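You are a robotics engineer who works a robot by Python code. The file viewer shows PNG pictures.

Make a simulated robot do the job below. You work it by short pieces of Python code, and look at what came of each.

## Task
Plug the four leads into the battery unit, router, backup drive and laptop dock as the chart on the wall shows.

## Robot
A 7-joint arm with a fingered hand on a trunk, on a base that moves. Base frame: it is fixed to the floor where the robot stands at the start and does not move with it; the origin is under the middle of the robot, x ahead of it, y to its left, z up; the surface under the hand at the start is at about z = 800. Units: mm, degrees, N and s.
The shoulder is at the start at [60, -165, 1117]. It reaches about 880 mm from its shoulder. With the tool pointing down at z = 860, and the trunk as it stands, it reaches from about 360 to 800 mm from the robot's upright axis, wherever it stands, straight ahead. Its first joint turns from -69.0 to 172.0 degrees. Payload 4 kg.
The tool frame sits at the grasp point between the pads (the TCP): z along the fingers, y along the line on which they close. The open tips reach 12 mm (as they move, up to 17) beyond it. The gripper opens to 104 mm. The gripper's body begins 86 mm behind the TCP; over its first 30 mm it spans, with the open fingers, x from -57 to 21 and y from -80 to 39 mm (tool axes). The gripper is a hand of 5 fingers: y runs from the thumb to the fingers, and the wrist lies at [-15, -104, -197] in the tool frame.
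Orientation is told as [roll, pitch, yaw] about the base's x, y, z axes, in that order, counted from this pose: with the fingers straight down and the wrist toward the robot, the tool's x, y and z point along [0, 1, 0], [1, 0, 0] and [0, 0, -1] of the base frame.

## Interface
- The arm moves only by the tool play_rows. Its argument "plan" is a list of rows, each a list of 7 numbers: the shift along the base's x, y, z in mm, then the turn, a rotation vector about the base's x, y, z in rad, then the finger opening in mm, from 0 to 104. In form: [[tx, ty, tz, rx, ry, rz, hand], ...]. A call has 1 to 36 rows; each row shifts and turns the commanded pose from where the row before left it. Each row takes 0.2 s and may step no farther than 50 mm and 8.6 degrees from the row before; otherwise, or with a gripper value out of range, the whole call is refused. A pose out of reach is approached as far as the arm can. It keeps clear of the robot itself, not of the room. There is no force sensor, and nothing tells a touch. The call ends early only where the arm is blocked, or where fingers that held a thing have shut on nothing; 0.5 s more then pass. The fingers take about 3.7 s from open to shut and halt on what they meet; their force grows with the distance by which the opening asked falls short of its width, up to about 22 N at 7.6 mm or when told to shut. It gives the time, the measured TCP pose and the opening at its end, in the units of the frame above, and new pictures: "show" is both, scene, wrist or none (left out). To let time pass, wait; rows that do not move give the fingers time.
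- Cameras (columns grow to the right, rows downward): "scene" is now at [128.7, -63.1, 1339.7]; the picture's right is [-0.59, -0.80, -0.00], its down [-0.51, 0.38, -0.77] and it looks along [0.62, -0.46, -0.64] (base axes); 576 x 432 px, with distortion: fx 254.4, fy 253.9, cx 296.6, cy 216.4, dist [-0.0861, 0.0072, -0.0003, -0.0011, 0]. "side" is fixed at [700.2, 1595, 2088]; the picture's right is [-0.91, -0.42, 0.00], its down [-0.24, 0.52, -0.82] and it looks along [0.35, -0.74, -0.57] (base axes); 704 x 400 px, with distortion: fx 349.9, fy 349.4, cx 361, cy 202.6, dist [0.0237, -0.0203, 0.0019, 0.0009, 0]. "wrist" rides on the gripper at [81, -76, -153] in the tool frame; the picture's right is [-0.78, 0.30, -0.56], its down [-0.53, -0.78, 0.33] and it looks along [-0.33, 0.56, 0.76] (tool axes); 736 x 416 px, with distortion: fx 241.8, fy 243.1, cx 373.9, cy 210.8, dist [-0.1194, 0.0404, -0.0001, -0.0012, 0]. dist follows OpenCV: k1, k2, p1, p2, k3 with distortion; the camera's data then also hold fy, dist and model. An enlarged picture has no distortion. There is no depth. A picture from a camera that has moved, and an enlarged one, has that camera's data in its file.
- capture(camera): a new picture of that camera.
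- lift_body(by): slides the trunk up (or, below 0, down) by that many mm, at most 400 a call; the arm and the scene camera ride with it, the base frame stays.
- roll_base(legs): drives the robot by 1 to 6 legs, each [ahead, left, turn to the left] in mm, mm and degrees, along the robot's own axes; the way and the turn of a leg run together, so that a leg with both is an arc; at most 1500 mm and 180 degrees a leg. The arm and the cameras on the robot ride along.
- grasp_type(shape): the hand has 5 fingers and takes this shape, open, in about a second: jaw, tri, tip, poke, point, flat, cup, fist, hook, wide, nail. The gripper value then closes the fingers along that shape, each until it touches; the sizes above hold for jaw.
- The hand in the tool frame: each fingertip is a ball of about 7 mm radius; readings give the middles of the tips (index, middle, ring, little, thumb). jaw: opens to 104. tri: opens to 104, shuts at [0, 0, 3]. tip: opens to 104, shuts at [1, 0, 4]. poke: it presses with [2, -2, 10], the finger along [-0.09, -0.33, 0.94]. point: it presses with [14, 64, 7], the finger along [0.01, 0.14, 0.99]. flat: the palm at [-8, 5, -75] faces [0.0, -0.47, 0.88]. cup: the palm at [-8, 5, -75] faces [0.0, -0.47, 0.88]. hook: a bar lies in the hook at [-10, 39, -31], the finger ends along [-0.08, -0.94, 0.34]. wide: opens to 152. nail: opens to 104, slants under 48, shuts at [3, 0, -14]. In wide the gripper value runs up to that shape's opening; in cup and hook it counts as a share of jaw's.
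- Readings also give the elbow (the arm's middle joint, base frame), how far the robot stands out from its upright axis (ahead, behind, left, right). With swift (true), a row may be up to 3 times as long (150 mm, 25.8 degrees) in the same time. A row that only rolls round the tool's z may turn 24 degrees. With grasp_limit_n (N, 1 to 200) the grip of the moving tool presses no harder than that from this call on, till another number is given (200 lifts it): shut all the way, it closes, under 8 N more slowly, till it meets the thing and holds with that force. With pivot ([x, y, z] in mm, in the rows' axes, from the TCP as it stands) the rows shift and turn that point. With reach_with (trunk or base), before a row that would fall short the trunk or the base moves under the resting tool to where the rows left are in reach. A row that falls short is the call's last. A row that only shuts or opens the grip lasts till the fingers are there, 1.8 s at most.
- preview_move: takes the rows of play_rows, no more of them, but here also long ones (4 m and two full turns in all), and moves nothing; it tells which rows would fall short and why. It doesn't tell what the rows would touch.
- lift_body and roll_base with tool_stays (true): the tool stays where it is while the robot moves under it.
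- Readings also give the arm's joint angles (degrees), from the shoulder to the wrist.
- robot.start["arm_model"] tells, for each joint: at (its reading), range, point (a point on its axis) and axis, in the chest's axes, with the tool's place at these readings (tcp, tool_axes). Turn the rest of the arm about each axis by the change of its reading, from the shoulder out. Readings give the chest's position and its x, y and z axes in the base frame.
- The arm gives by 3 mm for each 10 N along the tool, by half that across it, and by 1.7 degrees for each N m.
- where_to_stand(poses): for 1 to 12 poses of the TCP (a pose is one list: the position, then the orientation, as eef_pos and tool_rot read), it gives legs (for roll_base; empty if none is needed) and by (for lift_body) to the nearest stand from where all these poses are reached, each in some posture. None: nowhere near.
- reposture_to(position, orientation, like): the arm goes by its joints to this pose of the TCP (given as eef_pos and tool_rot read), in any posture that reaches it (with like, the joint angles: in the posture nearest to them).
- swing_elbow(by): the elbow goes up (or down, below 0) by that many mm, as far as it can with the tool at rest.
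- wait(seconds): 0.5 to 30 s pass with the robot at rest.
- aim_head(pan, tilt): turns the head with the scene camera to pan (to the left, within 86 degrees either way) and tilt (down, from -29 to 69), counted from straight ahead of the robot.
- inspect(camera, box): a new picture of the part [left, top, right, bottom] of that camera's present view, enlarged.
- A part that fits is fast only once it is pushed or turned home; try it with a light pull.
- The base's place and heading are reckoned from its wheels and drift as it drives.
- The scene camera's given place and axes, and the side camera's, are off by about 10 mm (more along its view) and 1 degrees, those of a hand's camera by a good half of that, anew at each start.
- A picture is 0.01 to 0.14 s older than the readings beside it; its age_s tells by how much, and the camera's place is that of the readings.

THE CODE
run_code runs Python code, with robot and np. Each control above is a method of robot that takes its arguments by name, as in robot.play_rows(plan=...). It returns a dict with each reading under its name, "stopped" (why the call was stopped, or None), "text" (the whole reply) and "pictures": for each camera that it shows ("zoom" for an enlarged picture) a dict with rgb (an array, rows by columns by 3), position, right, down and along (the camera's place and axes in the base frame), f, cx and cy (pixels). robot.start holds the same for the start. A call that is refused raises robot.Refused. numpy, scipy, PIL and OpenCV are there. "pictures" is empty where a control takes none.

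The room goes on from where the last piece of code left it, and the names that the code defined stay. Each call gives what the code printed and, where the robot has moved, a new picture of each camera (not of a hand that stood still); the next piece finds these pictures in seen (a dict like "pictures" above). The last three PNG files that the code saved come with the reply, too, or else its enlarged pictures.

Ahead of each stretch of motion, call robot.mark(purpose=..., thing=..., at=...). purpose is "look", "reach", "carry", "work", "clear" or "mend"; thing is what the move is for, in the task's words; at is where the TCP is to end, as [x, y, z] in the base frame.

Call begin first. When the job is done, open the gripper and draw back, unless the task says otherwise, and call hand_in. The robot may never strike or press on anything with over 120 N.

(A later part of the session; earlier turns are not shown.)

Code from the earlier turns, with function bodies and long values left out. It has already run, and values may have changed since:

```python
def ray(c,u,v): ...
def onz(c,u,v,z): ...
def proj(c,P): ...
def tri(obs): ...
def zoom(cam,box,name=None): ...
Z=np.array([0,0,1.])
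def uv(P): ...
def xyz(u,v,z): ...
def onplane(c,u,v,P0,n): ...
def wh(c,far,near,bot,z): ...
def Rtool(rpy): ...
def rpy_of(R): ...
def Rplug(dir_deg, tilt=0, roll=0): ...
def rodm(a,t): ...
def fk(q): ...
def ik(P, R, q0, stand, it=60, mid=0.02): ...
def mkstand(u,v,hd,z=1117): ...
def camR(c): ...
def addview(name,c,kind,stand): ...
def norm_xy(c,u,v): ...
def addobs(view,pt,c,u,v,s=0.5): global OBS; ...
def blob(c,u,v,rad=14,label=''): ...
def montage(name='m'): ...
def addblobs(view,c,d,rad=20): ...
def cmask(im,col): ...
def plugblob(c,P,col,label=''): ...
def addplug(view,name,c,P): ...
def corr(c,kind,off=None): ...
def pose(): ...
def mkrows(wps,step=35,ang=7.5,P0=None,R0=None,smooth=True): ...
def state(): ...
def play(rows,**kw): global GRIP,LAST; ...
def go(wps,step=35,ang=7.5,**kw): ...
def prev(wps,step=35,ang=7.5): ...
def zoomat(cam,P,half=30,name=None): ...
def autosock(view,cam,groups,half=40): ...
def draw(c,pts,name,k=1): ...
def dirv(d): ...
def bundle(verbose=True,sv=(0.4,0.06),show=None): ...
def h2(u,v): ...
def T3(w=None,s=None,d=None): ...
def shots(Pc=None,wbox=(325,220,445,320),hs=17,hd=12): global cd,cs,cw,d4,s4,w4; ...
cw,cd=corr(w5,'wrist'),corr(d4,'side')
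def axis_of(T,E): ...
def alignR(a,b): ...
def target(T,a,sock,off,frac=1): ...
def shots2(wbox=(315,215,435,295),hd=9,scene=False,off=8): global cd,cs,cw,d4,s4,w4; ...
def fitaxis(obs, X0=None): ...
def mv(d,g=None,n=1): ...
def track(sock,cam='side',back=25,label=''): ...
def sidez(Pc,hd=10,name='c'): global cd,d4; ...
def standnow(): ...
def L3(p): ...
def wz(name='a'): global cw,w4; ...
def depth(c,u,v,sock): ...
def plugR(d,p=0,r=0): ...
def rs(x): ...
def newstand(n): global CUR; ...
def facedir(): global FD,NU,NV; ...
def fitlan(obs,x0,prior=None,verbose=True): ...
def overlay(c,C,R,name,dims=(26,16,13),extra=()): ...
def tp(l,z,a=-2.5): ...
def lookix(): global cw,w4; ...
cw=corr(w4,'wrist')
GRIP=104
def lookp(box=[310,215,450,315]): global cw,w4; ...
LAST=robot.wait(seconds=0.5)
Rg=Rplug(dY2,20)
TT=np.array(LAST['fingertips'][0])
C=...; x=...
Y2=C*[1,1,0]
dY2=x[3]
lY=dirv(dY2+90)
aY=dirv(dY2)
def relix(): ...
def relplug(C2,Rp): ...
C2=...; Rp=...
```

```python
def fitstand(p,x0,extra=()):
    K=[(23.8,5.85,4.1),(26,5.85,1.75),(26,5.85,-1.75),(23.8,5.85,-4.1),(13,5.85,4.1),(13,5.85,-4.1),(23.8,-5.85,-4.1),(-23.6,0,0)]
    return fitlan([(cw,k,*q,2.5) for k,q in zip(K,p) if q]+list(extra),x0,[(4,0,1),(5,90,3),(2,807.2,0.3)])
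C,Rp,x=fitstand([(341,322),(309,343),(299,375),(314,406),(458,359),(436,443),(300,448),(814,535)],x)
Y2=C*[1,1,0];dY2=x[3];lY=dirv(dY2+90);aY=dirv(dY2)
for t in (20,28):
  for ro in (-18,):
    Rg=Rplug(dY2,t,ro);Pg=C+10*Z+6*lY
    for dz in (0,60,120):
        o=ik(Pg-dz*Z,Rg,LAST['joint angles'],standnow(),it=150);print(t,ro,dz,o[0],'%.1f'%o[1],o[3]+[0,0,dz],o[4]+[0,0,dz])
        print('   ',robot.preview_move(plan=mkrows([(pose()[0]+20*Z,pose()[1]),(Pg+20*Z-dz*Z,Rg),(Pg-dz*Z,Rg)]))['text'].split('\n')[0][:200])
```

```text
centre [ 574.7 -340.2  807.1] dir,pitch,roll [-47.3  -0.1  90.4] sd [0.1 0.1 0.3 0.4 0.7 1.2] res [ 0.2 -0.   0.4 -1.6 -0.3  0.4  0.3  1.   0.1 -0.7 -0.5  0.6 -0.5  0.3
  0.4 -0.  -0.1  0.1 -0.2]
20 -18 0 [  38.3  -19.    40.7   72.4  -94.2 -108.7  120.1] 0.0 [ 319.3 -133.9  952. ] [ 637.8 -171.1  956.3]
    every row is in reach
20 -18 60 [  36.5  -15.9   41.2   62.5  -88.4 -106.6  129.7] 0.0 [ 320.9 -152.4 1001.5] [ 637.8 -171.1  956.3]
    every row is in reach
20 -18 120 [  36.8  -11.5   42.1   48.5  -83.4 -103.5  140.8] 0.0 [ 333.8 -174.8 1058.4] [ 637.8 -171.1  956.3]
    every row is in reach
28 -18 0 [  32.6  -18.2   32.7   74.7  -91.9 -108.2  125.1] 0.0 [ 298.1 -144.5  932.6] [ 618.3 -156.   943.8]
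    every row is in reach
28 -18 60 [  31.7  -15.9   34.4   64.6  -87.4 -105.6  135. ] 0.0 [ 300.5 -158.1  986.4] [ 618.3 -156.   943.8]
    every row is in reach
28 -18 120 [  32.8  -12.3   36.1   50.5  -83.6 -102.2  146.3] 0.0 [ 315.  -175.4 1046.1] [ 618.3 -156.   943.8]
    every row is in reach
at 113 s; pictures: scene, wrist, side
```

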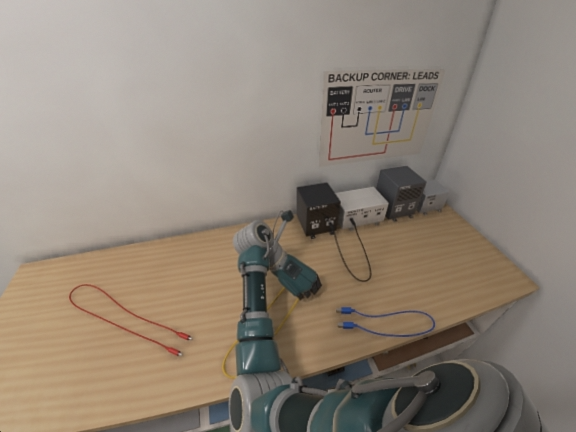

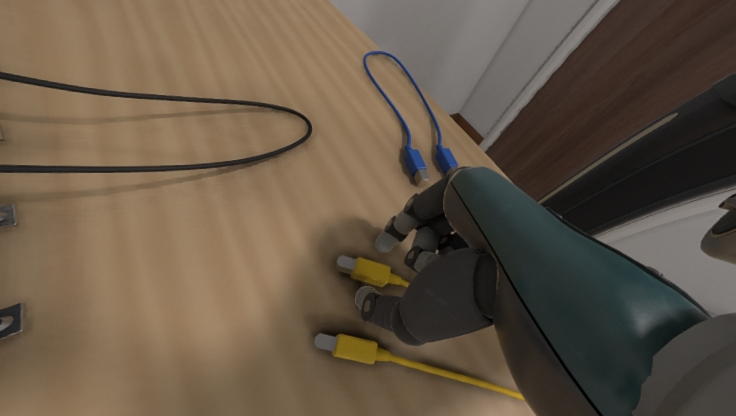

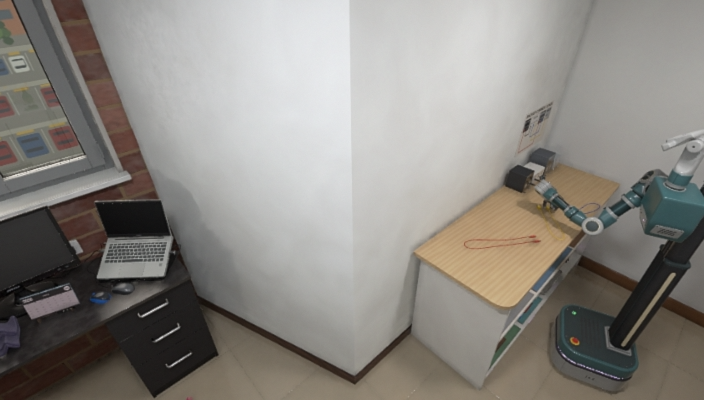

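```python
P,R=pose();Rg=Rplug(dY2,20,-19);TT=np.array([0.4,14,4])
go([(P+12*Z,R,30,8),(tp(-5.5,828,-1),Rg,14,10)],ang=5);relix()
TT=np.array(LAST['fingertips'][0])
go([(tp(-5.3,824,-1),Rg,14,4),(tp(-5.3,818.3,-1),Rg,14,3),(tp(-10,817.7,-1),Rg,14,2.5),(tp(-12.5,817,-1),Rg,14,2.5)]);relix()
lookp([320,215,460,315])
```

```text
t 115.2 stopped None uvz [ 579.8 -333.8  826.7] rot [20.0, -18.9, -157.7] gap 14.8 tips [0.7, 9.0, 1.8] [0.9, -9.5, 0.9] q [35.0, -15.0, 30.8, 73.6, -88.2, -115.7, 118.2] elbow [ 318.9 -154.9  935.3] base [-21.1, -170.5, -0.2] chest [-20.9, -174.7, 1198.3]
 err [ 0.41 -1.71 -0.17] [ 0.07 -0.07  0.3 ]
a 0.1 l -0.9 z 828.2
a -0.1 l 16.9 z 823.1
t 117.3 stopped None uvz [ 571.  -340.2  816.7] rot [20.0, -18.7, -158.2] gap 15.6 tips [1.5, 14.2, 3.4] [1.4, -13.4, 2.5] q [33.4, -15.2, 31.3, 74.9, -87.5, -114.9, 118.7] elbow [ 307.1 -158.6  929.9] base [-21.1, -170.5, -0.2] chest [-20.3, -173.6, 1196.4]
 err [0.44 0.65 1.26] [ 0.2  -0.22 -0.2 ]
a 0.1 l -17.1 z 818.7
a -0.2 l 9.3 z 810.6
at 117 s; pictures: scene, wrist, side, a.png, c.png
```

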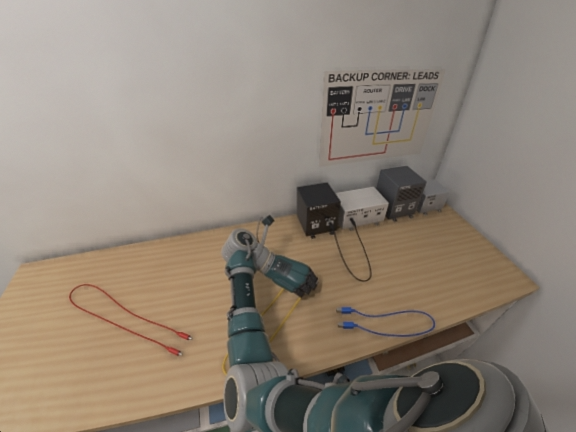

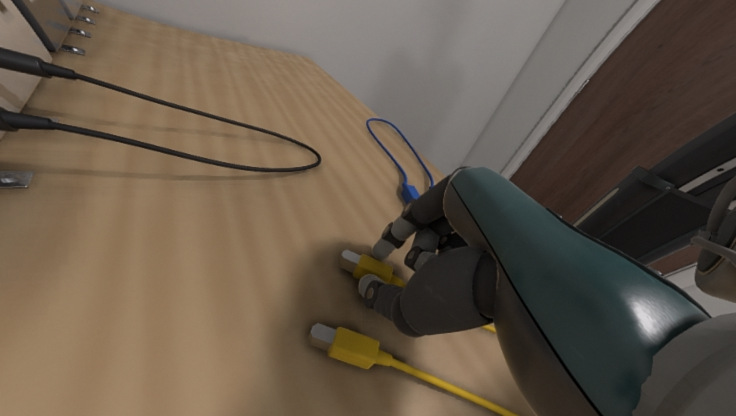

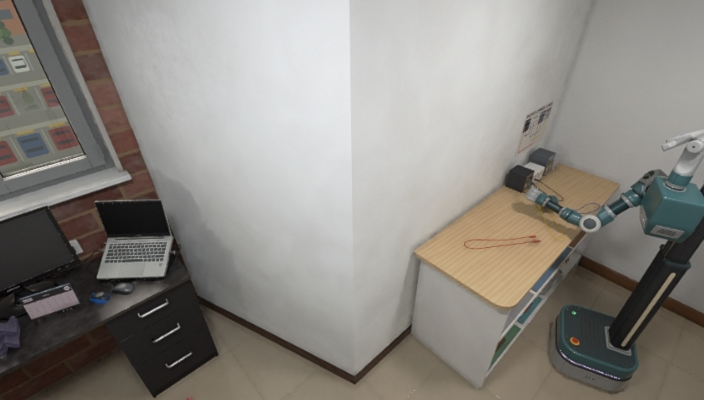

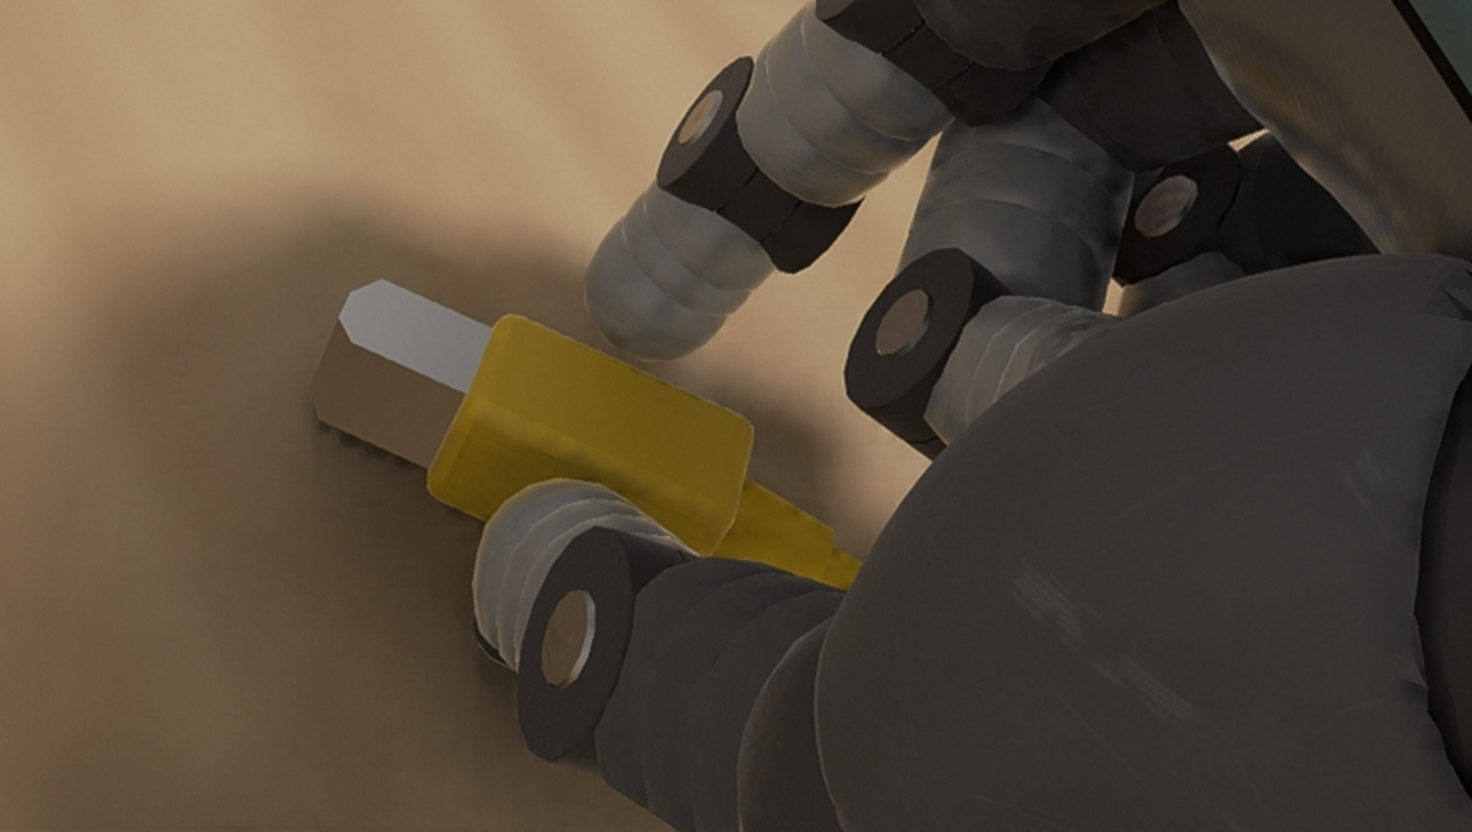

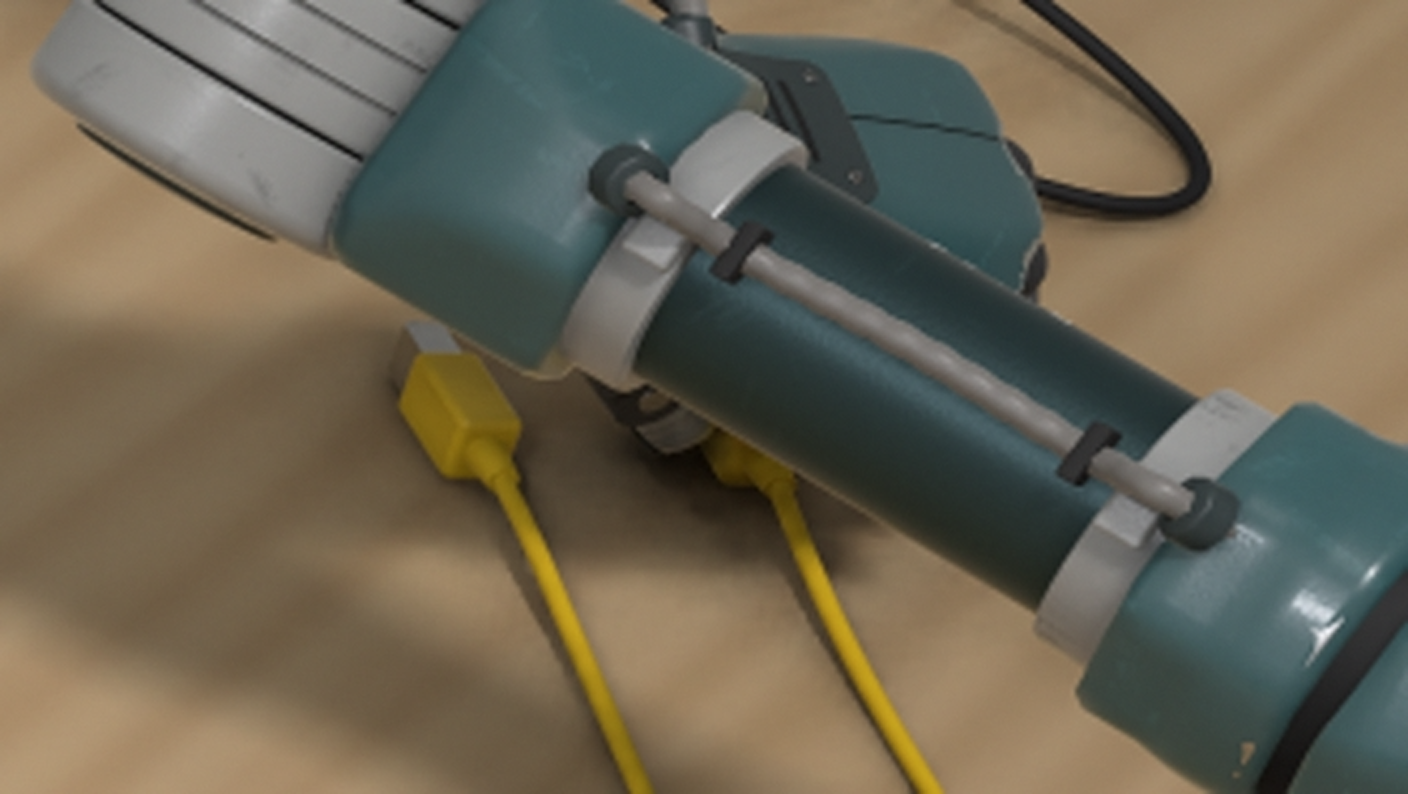

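```python
C,Rp,x=fitstand([(385,279),(350,293),(338,318),(352,341),(494,328),(464,393),(316,417),None],x)
Y2=C*[1,1,0];dY2=x[3];lY=dirv(dY2+90);aY=dirv(dY2);relix()
TT=np.array([1.3,14.2,3.6]);P,R=pose()
go([(P+7*Z+2*lY,R,14,5),(tp(-4.5,825,-1),Rg,14,4),(tp(-4.8,818,-1),Rg,14,3)]);relix()
play(mv(-2.5*lY-0.2*Z)+mv(-2.5*lY-0.4*Z)+mv(-2.5*lY-0.6*Z));relix()
lookp([320,215,460,315])
```

```text
centre [ 570.5 -343.2  807.2] dir,pitch,roll [-49.3   0.2  89.6] sd [0.3 0.3 0.3 1.  0.8 1.3] res [-0.8  0.2  0.8 -2.2  0.2 -1.2 -0.   1.3 -1.2  0.1  0.   0.7  1.2  1.2
  0.2 -0.1 -0. ]
a 1.1 l -11.9 z 818.7
a -0.1 l 14.5 z 810.6
t 119.1 stopped None uvz [ 574.3 -333.2  817.4] rot [20.3, -19.4, -158.4] gap 16.4 tips [0.7, 15.2, 4.3] [0.4, -15.4, 2.5] q [34.4, -15.0, 31.0, 72.5, -88.0, -115.7, 119.9] elbow [ 315.5 -163.   934.9] base [-21.1, -170.5, -0.2] chest [-21.1, -173.7, 1197.8]
 err [-0.84  0.77  1.24] [-0.48  0.1  -0.3 ]
a -2.5 l -6.2 z 818.9
a -4.2 l 23.2 z 810.2
t 120.2 stopped None uvz [ 568.8 -340.   816. ] rot [20.3, -19.4, -158.4] gap 11.9 tips [0.4, 17.0, 4.3] [1.4, -15.0, 2.8] q [33.3, -15.1, 31.1, 74.3, -87.9, -115.3, 119.1] elbow [ 310.3 -158.   929.4] base [-21.1, -170.5, -0.2] chest [-21.3, -173.5, 1197.7]
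a -1.2 l -16.5 z 818.0
a -1.6 l 14.3 z 809.0
at 120 s; pictures: scene, wrist, side, a.png, c.png
```

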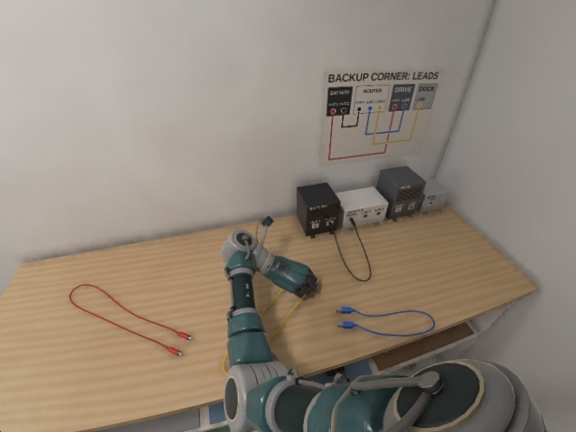

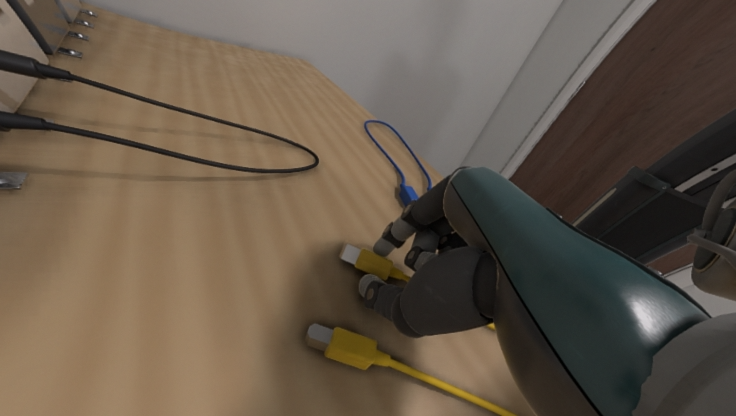

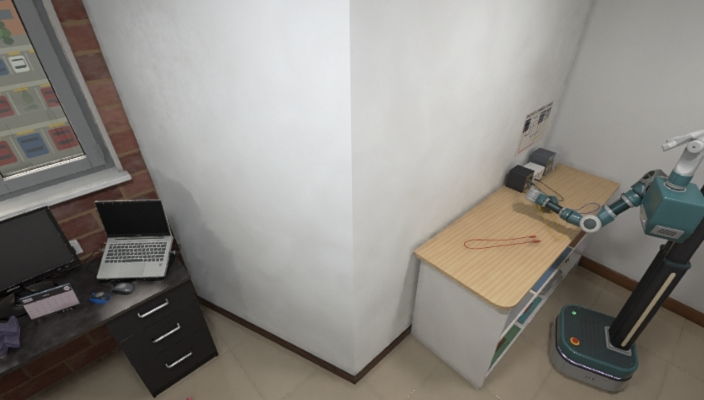

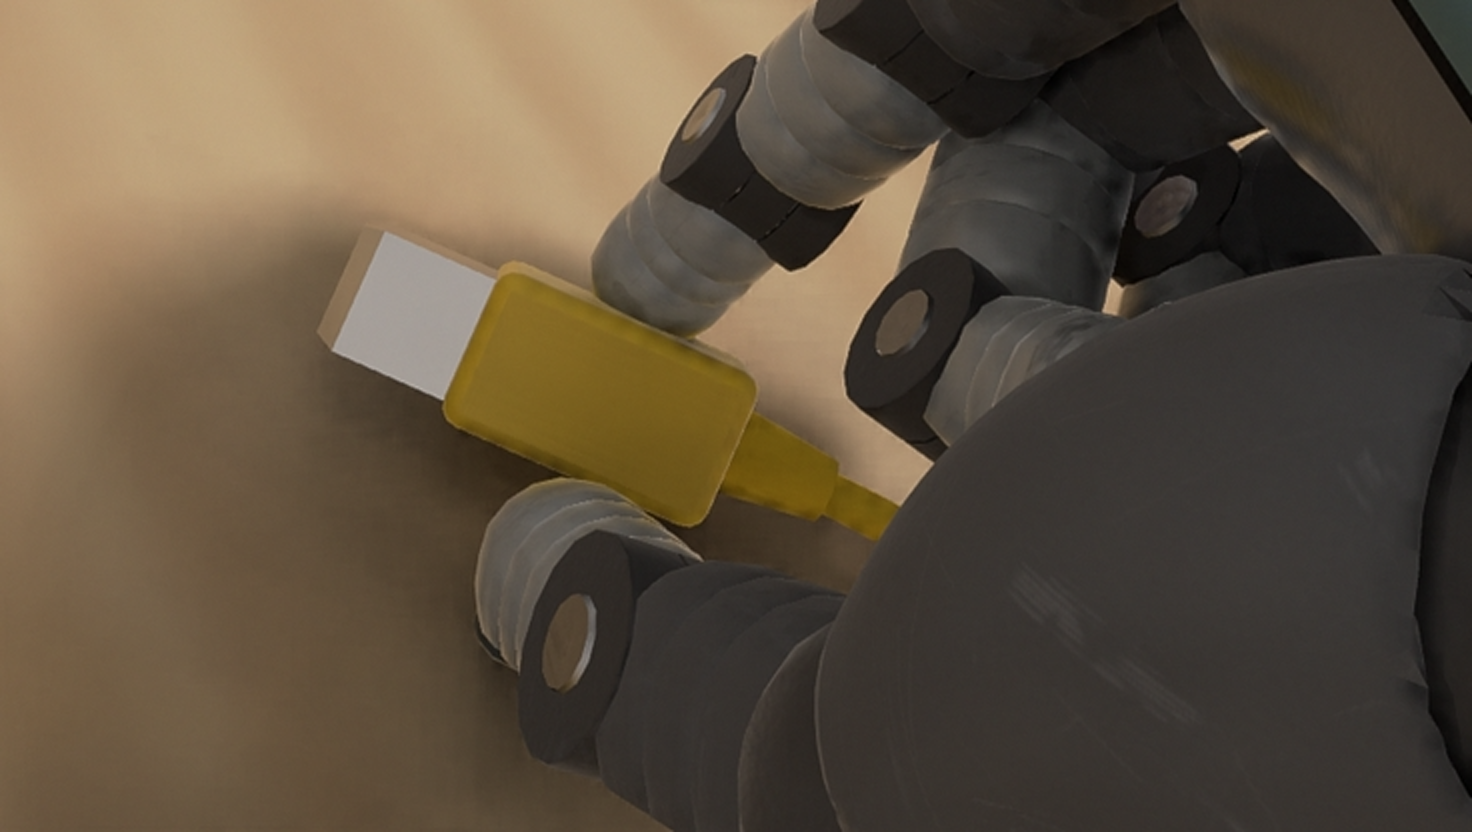

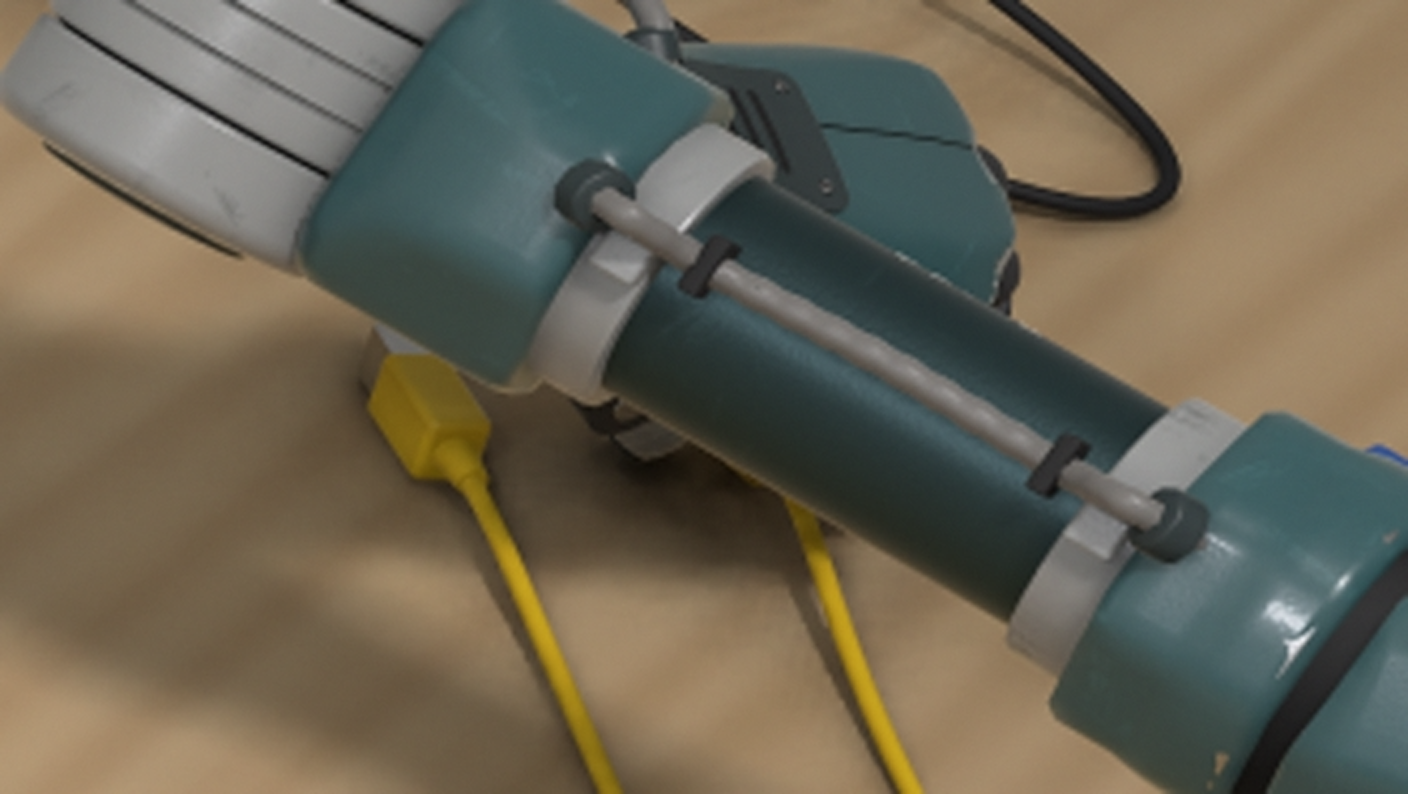

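```python
C2,Rp,x2=fitlan([(cw,(23.8,5.85,4.1),390,221,3),(cw,(23.8,5.85,-4.1),385,232,2),(cw,(23.8,-5.85,-4.1),333,350,2),(cw,(13,5.85,-4.1),495,280,3),(cw,(13,-5.85,-4.1),443,400,3),(cw,(-23.6,0,0),830,490,2)],[562,-349,809,-52,0,125],[(4,0,2),(2,809.3,0.5)]);relplug(C2,Rp)
def rollabout(deg,n=1,shift=np.zeros(3),**kw):
    P,R=pose();pv=R@np.array([1,-14,2.7])
    play([[*L3(shift/n),*L3(aY*np.radians(deg/n)),float(GRIP)]]*n,pivot=L3(pv),**kw);relix()
rollabout(9,3,shift=-1.0*lY)
w4=zoom('wrist',[320,215,460,315]);cw=corr(w4,'wrist');draw(w4,[],'a',2)
```

```text
centre [ 564.9 -347.1  809.6] dir,pitch,roll [-49.   0. 129.] sd [0.3 0.2 0.4 0.8 0.9 2.2] res [ 0.9  0.5  0.3  0.1 -0.1  0.3 -0.2 -0.  -0.4 -0.5 -0.5 -0.2  0.   0.6]
plug l -6.8 index [-0.5 12.6  2.3] thumb [ -0.8 -13.7 -16. ]
t 121.4 stopped None uvz [ 567.1 -342.7  814.5] rot [20.3, -10.4, -158.1] gap 13.4 tips [0.2, 14.0, 3.2] [1.1, -13.9, 2.1] q [29.7, -14.8, 28.6, 83.1, -79.1, -114.5, 119.0] elbow [ 297.3 -167.   919.1] base [-21.1, -170.5, -0.2] chest [-21.1, -174.9, 1198.4]
a -0.8 l -16.4 z 814.1
a -1.3 l 11.2 z 810.4
at 121 s; pictures: scene, wrist, side, a.png
```

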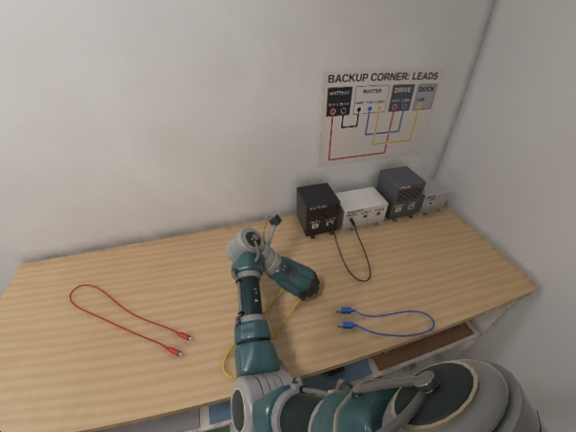

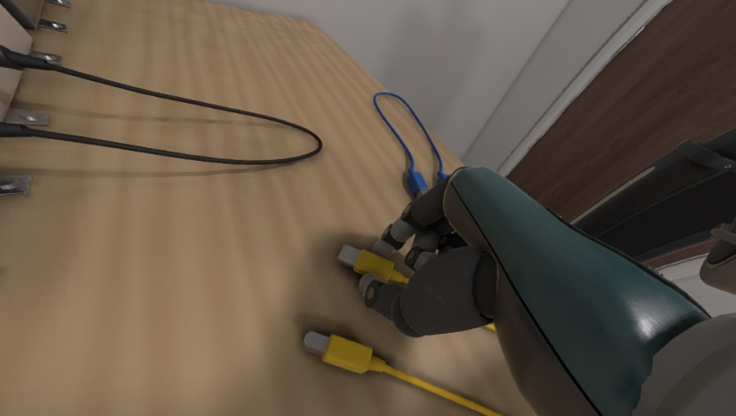

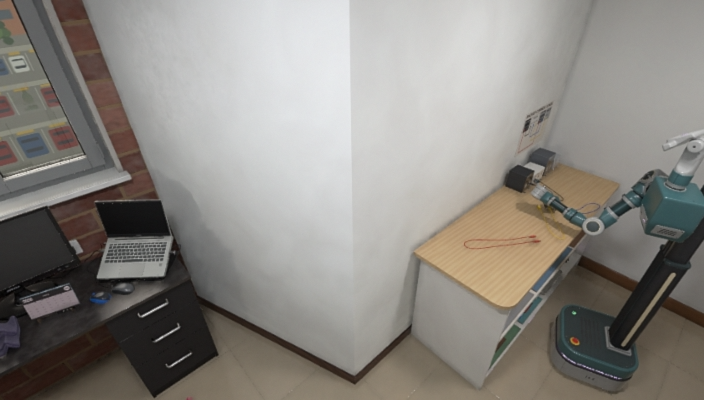

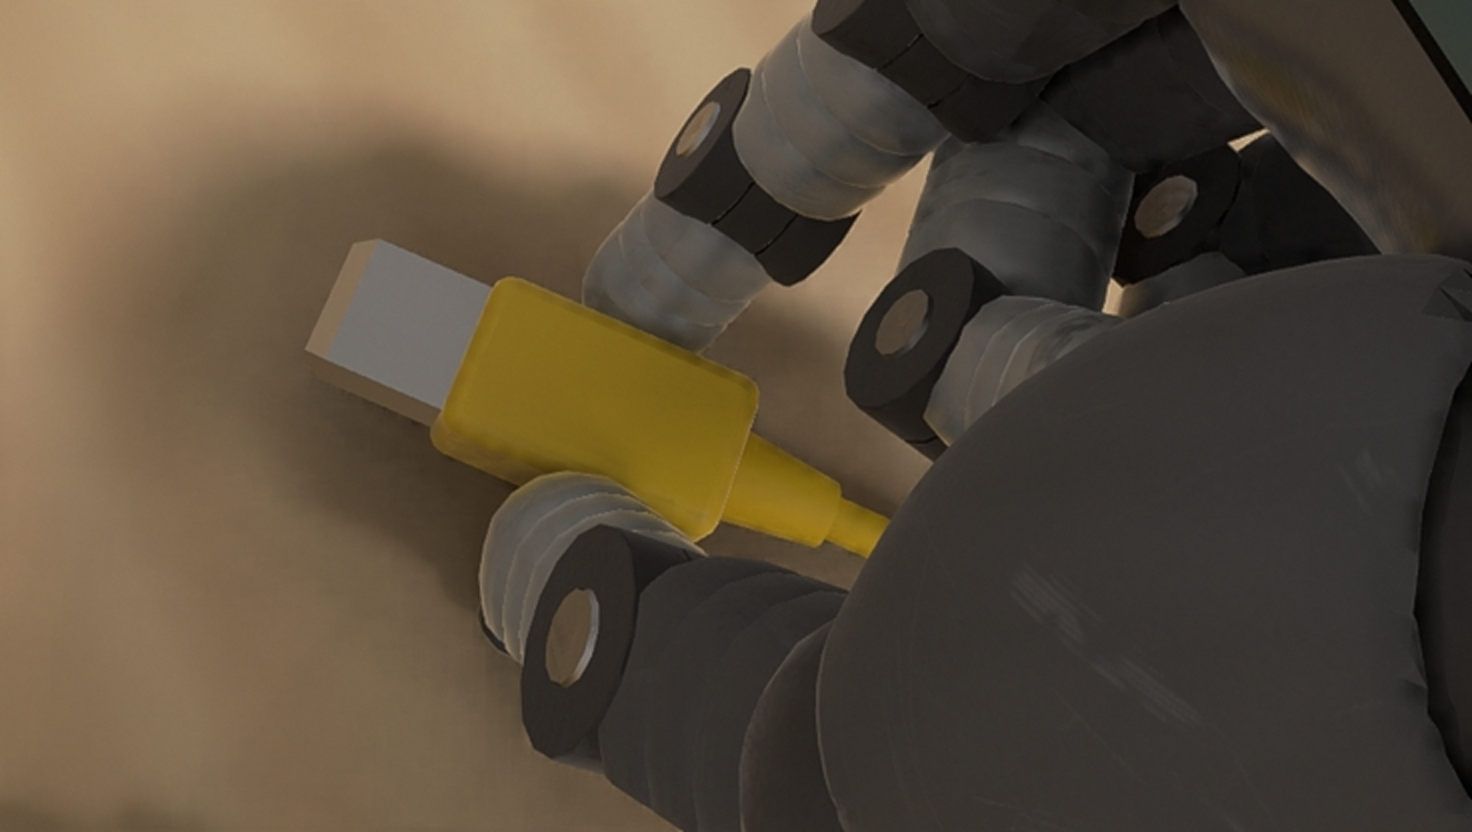

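```python
def fitflat(p,x0,extra=(),prior=None):
    # flat, roll 0: top-right, top-left chamfer start; top-right, top-left base; bottom-left chamfer start; boot end; tip top-right, tip top-left
    K=[(23.8,-5.85,4.1),(23.8,5.85,4.1),(13,-5.85,4.1),(13,5.85,4.1),(23.8,5.85,-4.1),(-23.6,0,0),(26,-5.85,1.75),(26,5.85,1.75)]
    return fitlan([(cw,k,*q,s) for k,q,s in zip(K,p,[2,2,4,4,3,3,3,3]) if q]+list(extra),x0,prior)
C2,Rp,x2=fitflat([(380,238),(327,358),(492,287),(443,409),(318,379),(832,515),(353,243),(305,349)],[565,-347,808,-49,0,-20],prior=[(4,0,2),(2,808.5,1)]);relplug(C2,Rp)
rollabout(9,3,shift=-0.8*Z)
w4=zoom('wrist',[320,215,460,315]);cw=corr(w4,'wrist');draw(w4,[],'a',2);sidez(C,9)
```

```text
centre [ 567.3 -346.4  809. ] dir,pitch,roll [-48.2  -0.3 -15. ] sd [0.4 0.3 0.7 0.7 1.1 1.9] res [ 0.1  0.6  0.3 -0.5 -0.3 -0.1 -0.3 -0.8  0.5  0.6 -0.6 -0.   0.7 -1.7
 -0.9  1.7 -0.1  0.5]
plug l -4.5 index [ -1.4 -12.8   1.9] thumb [-1.3 14.9  5.5]
t 122.5 stopped None uvz [ 565.3 -341.6  813.1] rot [20.7, -1.5, -157.9] gap 17.7 tips [0.7, 13.3, 2.9] [0.1, -14.4, 3.7] q [25.8, -13.4, 25.8, 90.9, -69.4, -114.5, 120.3] elbow [ 278.6 -180.5  908.6] base [-21.1, -170.5, -0.2] chest [-22.4, -173.8, 1198.2]
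a -2.4 l -16.2 z 811.0
a -3.6 l 11.5 z 809.3
at 123 s; pictures: scene, wrist, side, a.png, c.png
```

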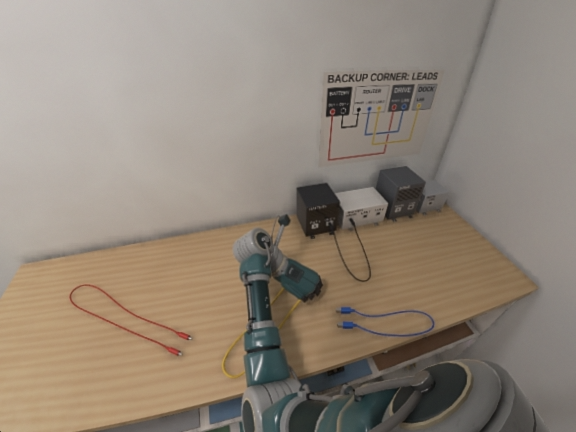

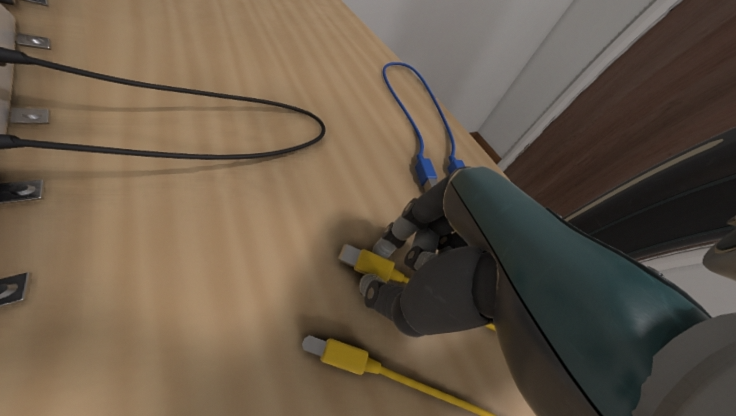

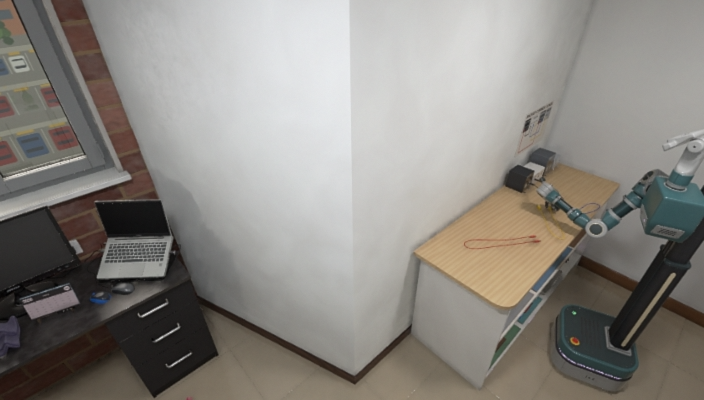

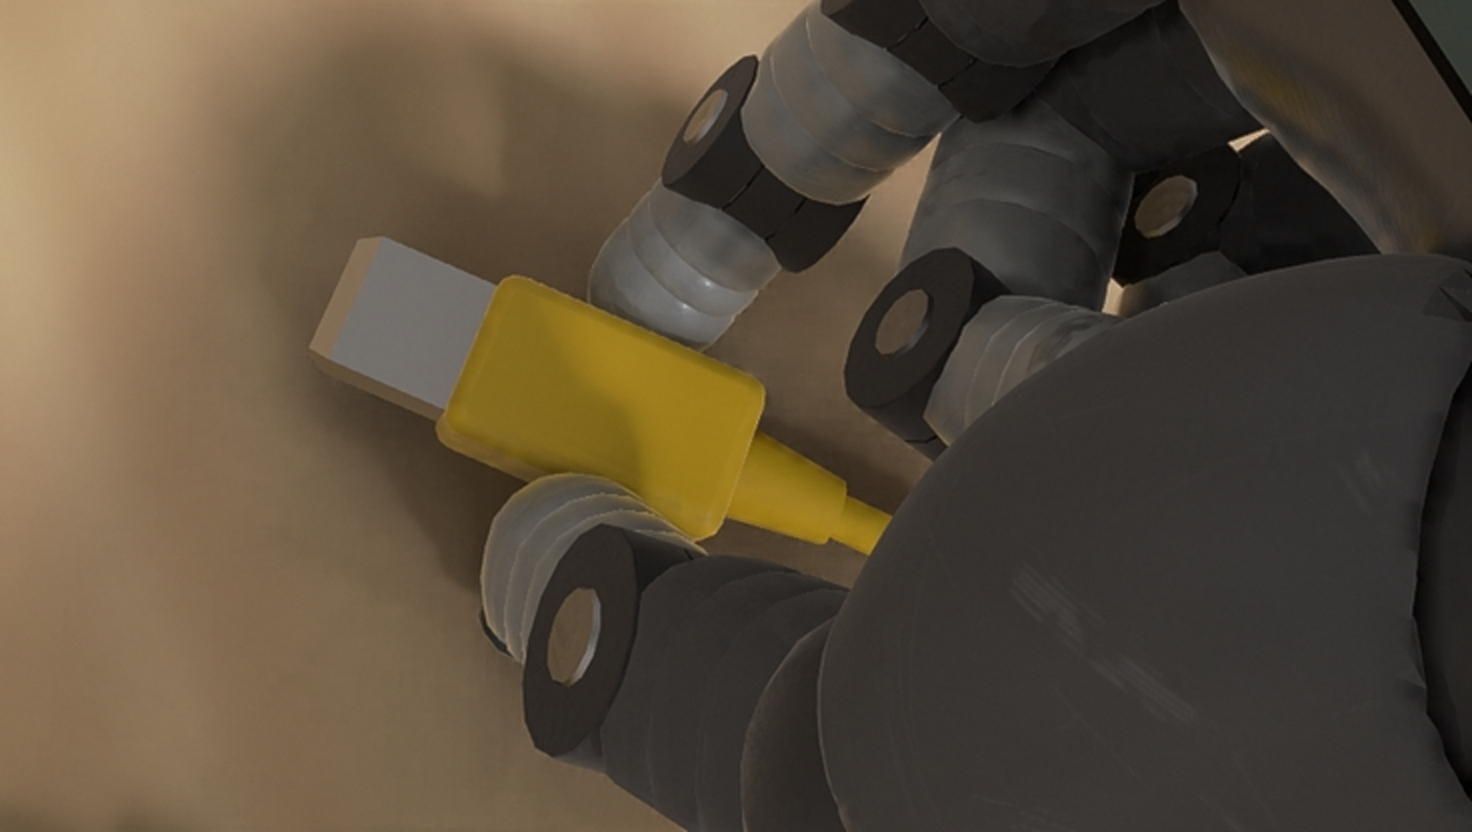

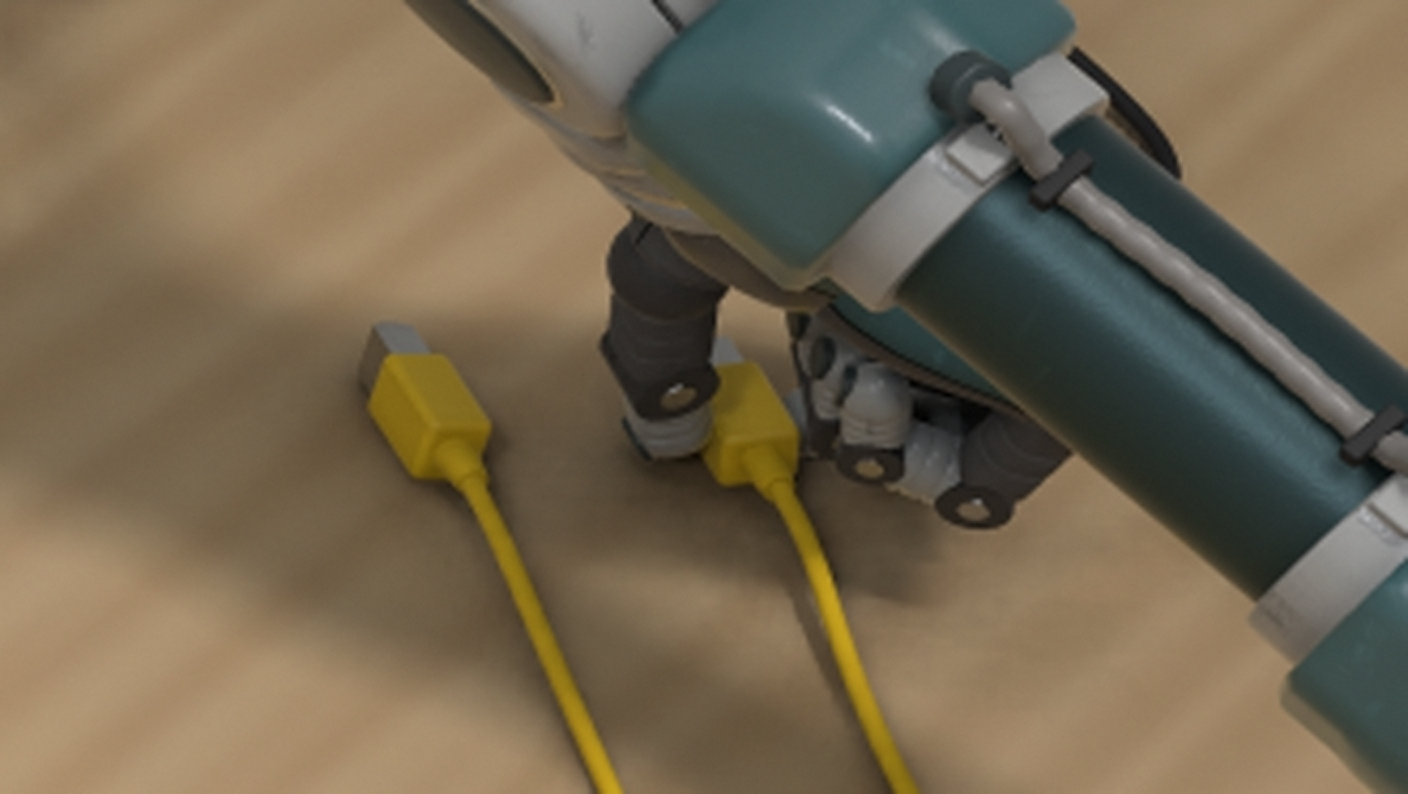

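```python
C2,Rp,x2=fitflat([(385,235),(329,357),(497,284),(445,409),(321,375),(838,513),(358,239),(308,346)],[565,-347,808,-49,0,-10],extra=[(cd,(-23.6,0,0),781,492,2)],prior=[(4,0,3)]);relplug(C2,Rp)
P,R=pose();overlay(cd,C2,Rp,'c',dims=(26,15,12.6),extra=[P+R@LAST['fingertips'][i] for i in (0,4)])
```

```text
centre [ 567.2 -345.9  808. ] dir,pitch,roll [-48.2   0.4  -8.5] sd [0.2 0.2 0.6 0.6 1.3 1.9] res [-0.4  0.3  0.4 -0.5 -0.3  0.  -0.  -0.8  0.6  0.4 -0.2  1.1  0.3 -2.
 -1.1  2.   1.1  0.1  0.1]
plug l -4.3 index [ -2.5 -12.2   1.3] thumb [-3.3 15.4  3.7]
at 123 s; pictures: c.png
```

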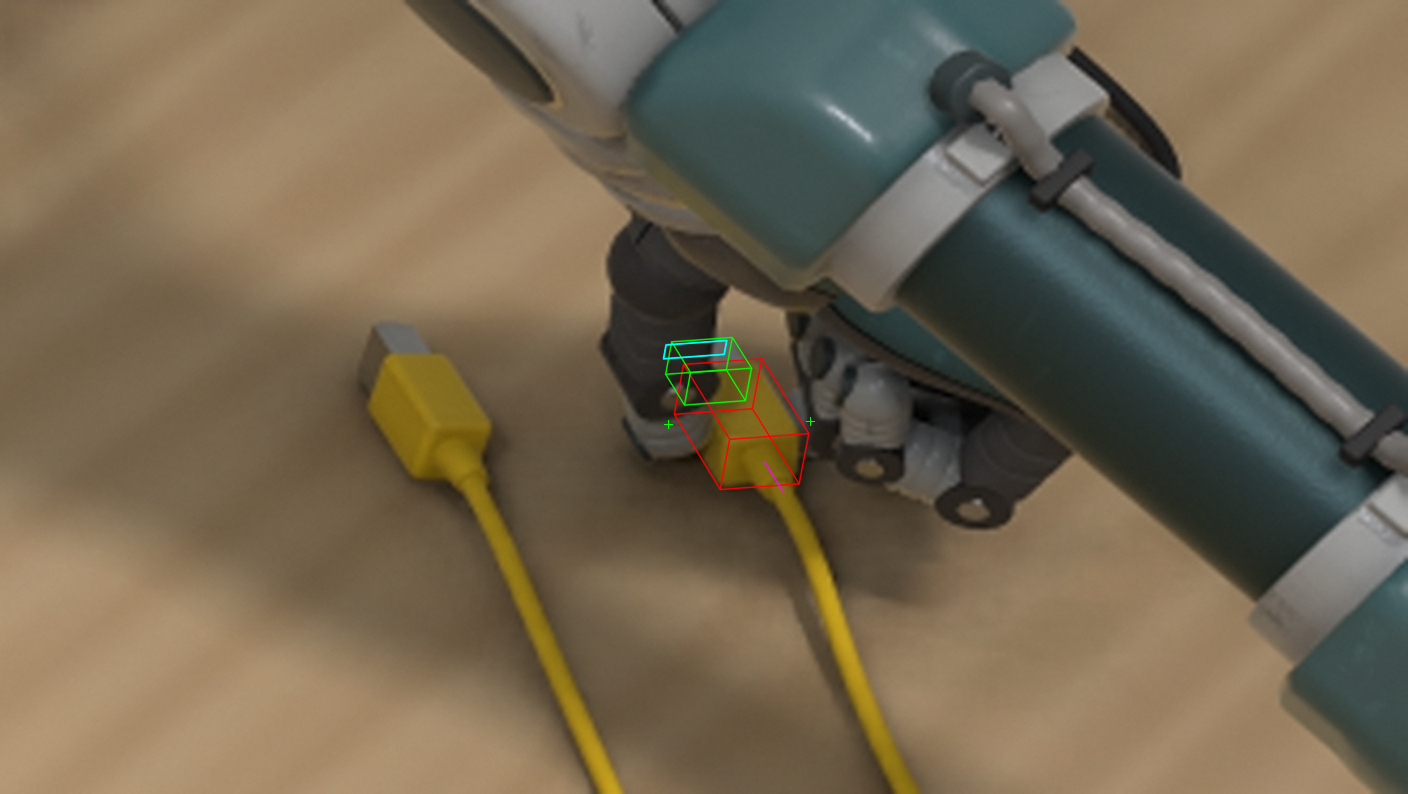

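```python
play(mv(-1.8*Z,14,n=2));relix()
play(mv(0*Z,0,n=2),grasp_limit_n=8);relix()
lookp([320,215,460,315])
```

```text
t 123.5 stopped None uvz [ 566.7 -340.6  810.5] rot [20.7, -1.3, -157.9] gap 16.5 tips [0.7, 13.3, 2.9] [1.1, -12.0, 2.3] q [25.5, -12.8, 25.0, 90.9, -68.4, -115.1, 120.8] elbow [ 279.2 -184.5  904.1] base [-21.0, -170.4, -0.2] chest [-20.7, -174.5, 1198.0]
a -2.3 l -14.5 z 808.3
a -3.0 l 10.8 z 808.5
t 124.2 stopped None uvz [ 566.7 -340.6  810.4] rot [20.7, -1.3, -157.9] gap 17.0 tips [0.7, 13.3, 2.9] [1.1, -12.0, 2.3] q [25.4, -12.8, 25.0, 90.9, -68.3, -115.1, 120.8] elbow [ 276.9 -183.9  903.1] base [-21.1, -170.5, -0.2] chest [-20.7, -174.5, 1198.0]
a -2.3 l -14.5 z 808.2
a -3.0 l 10.8 z 808.4
at 124 s; pictures: scene, wrist, side, a.png, c.png
```

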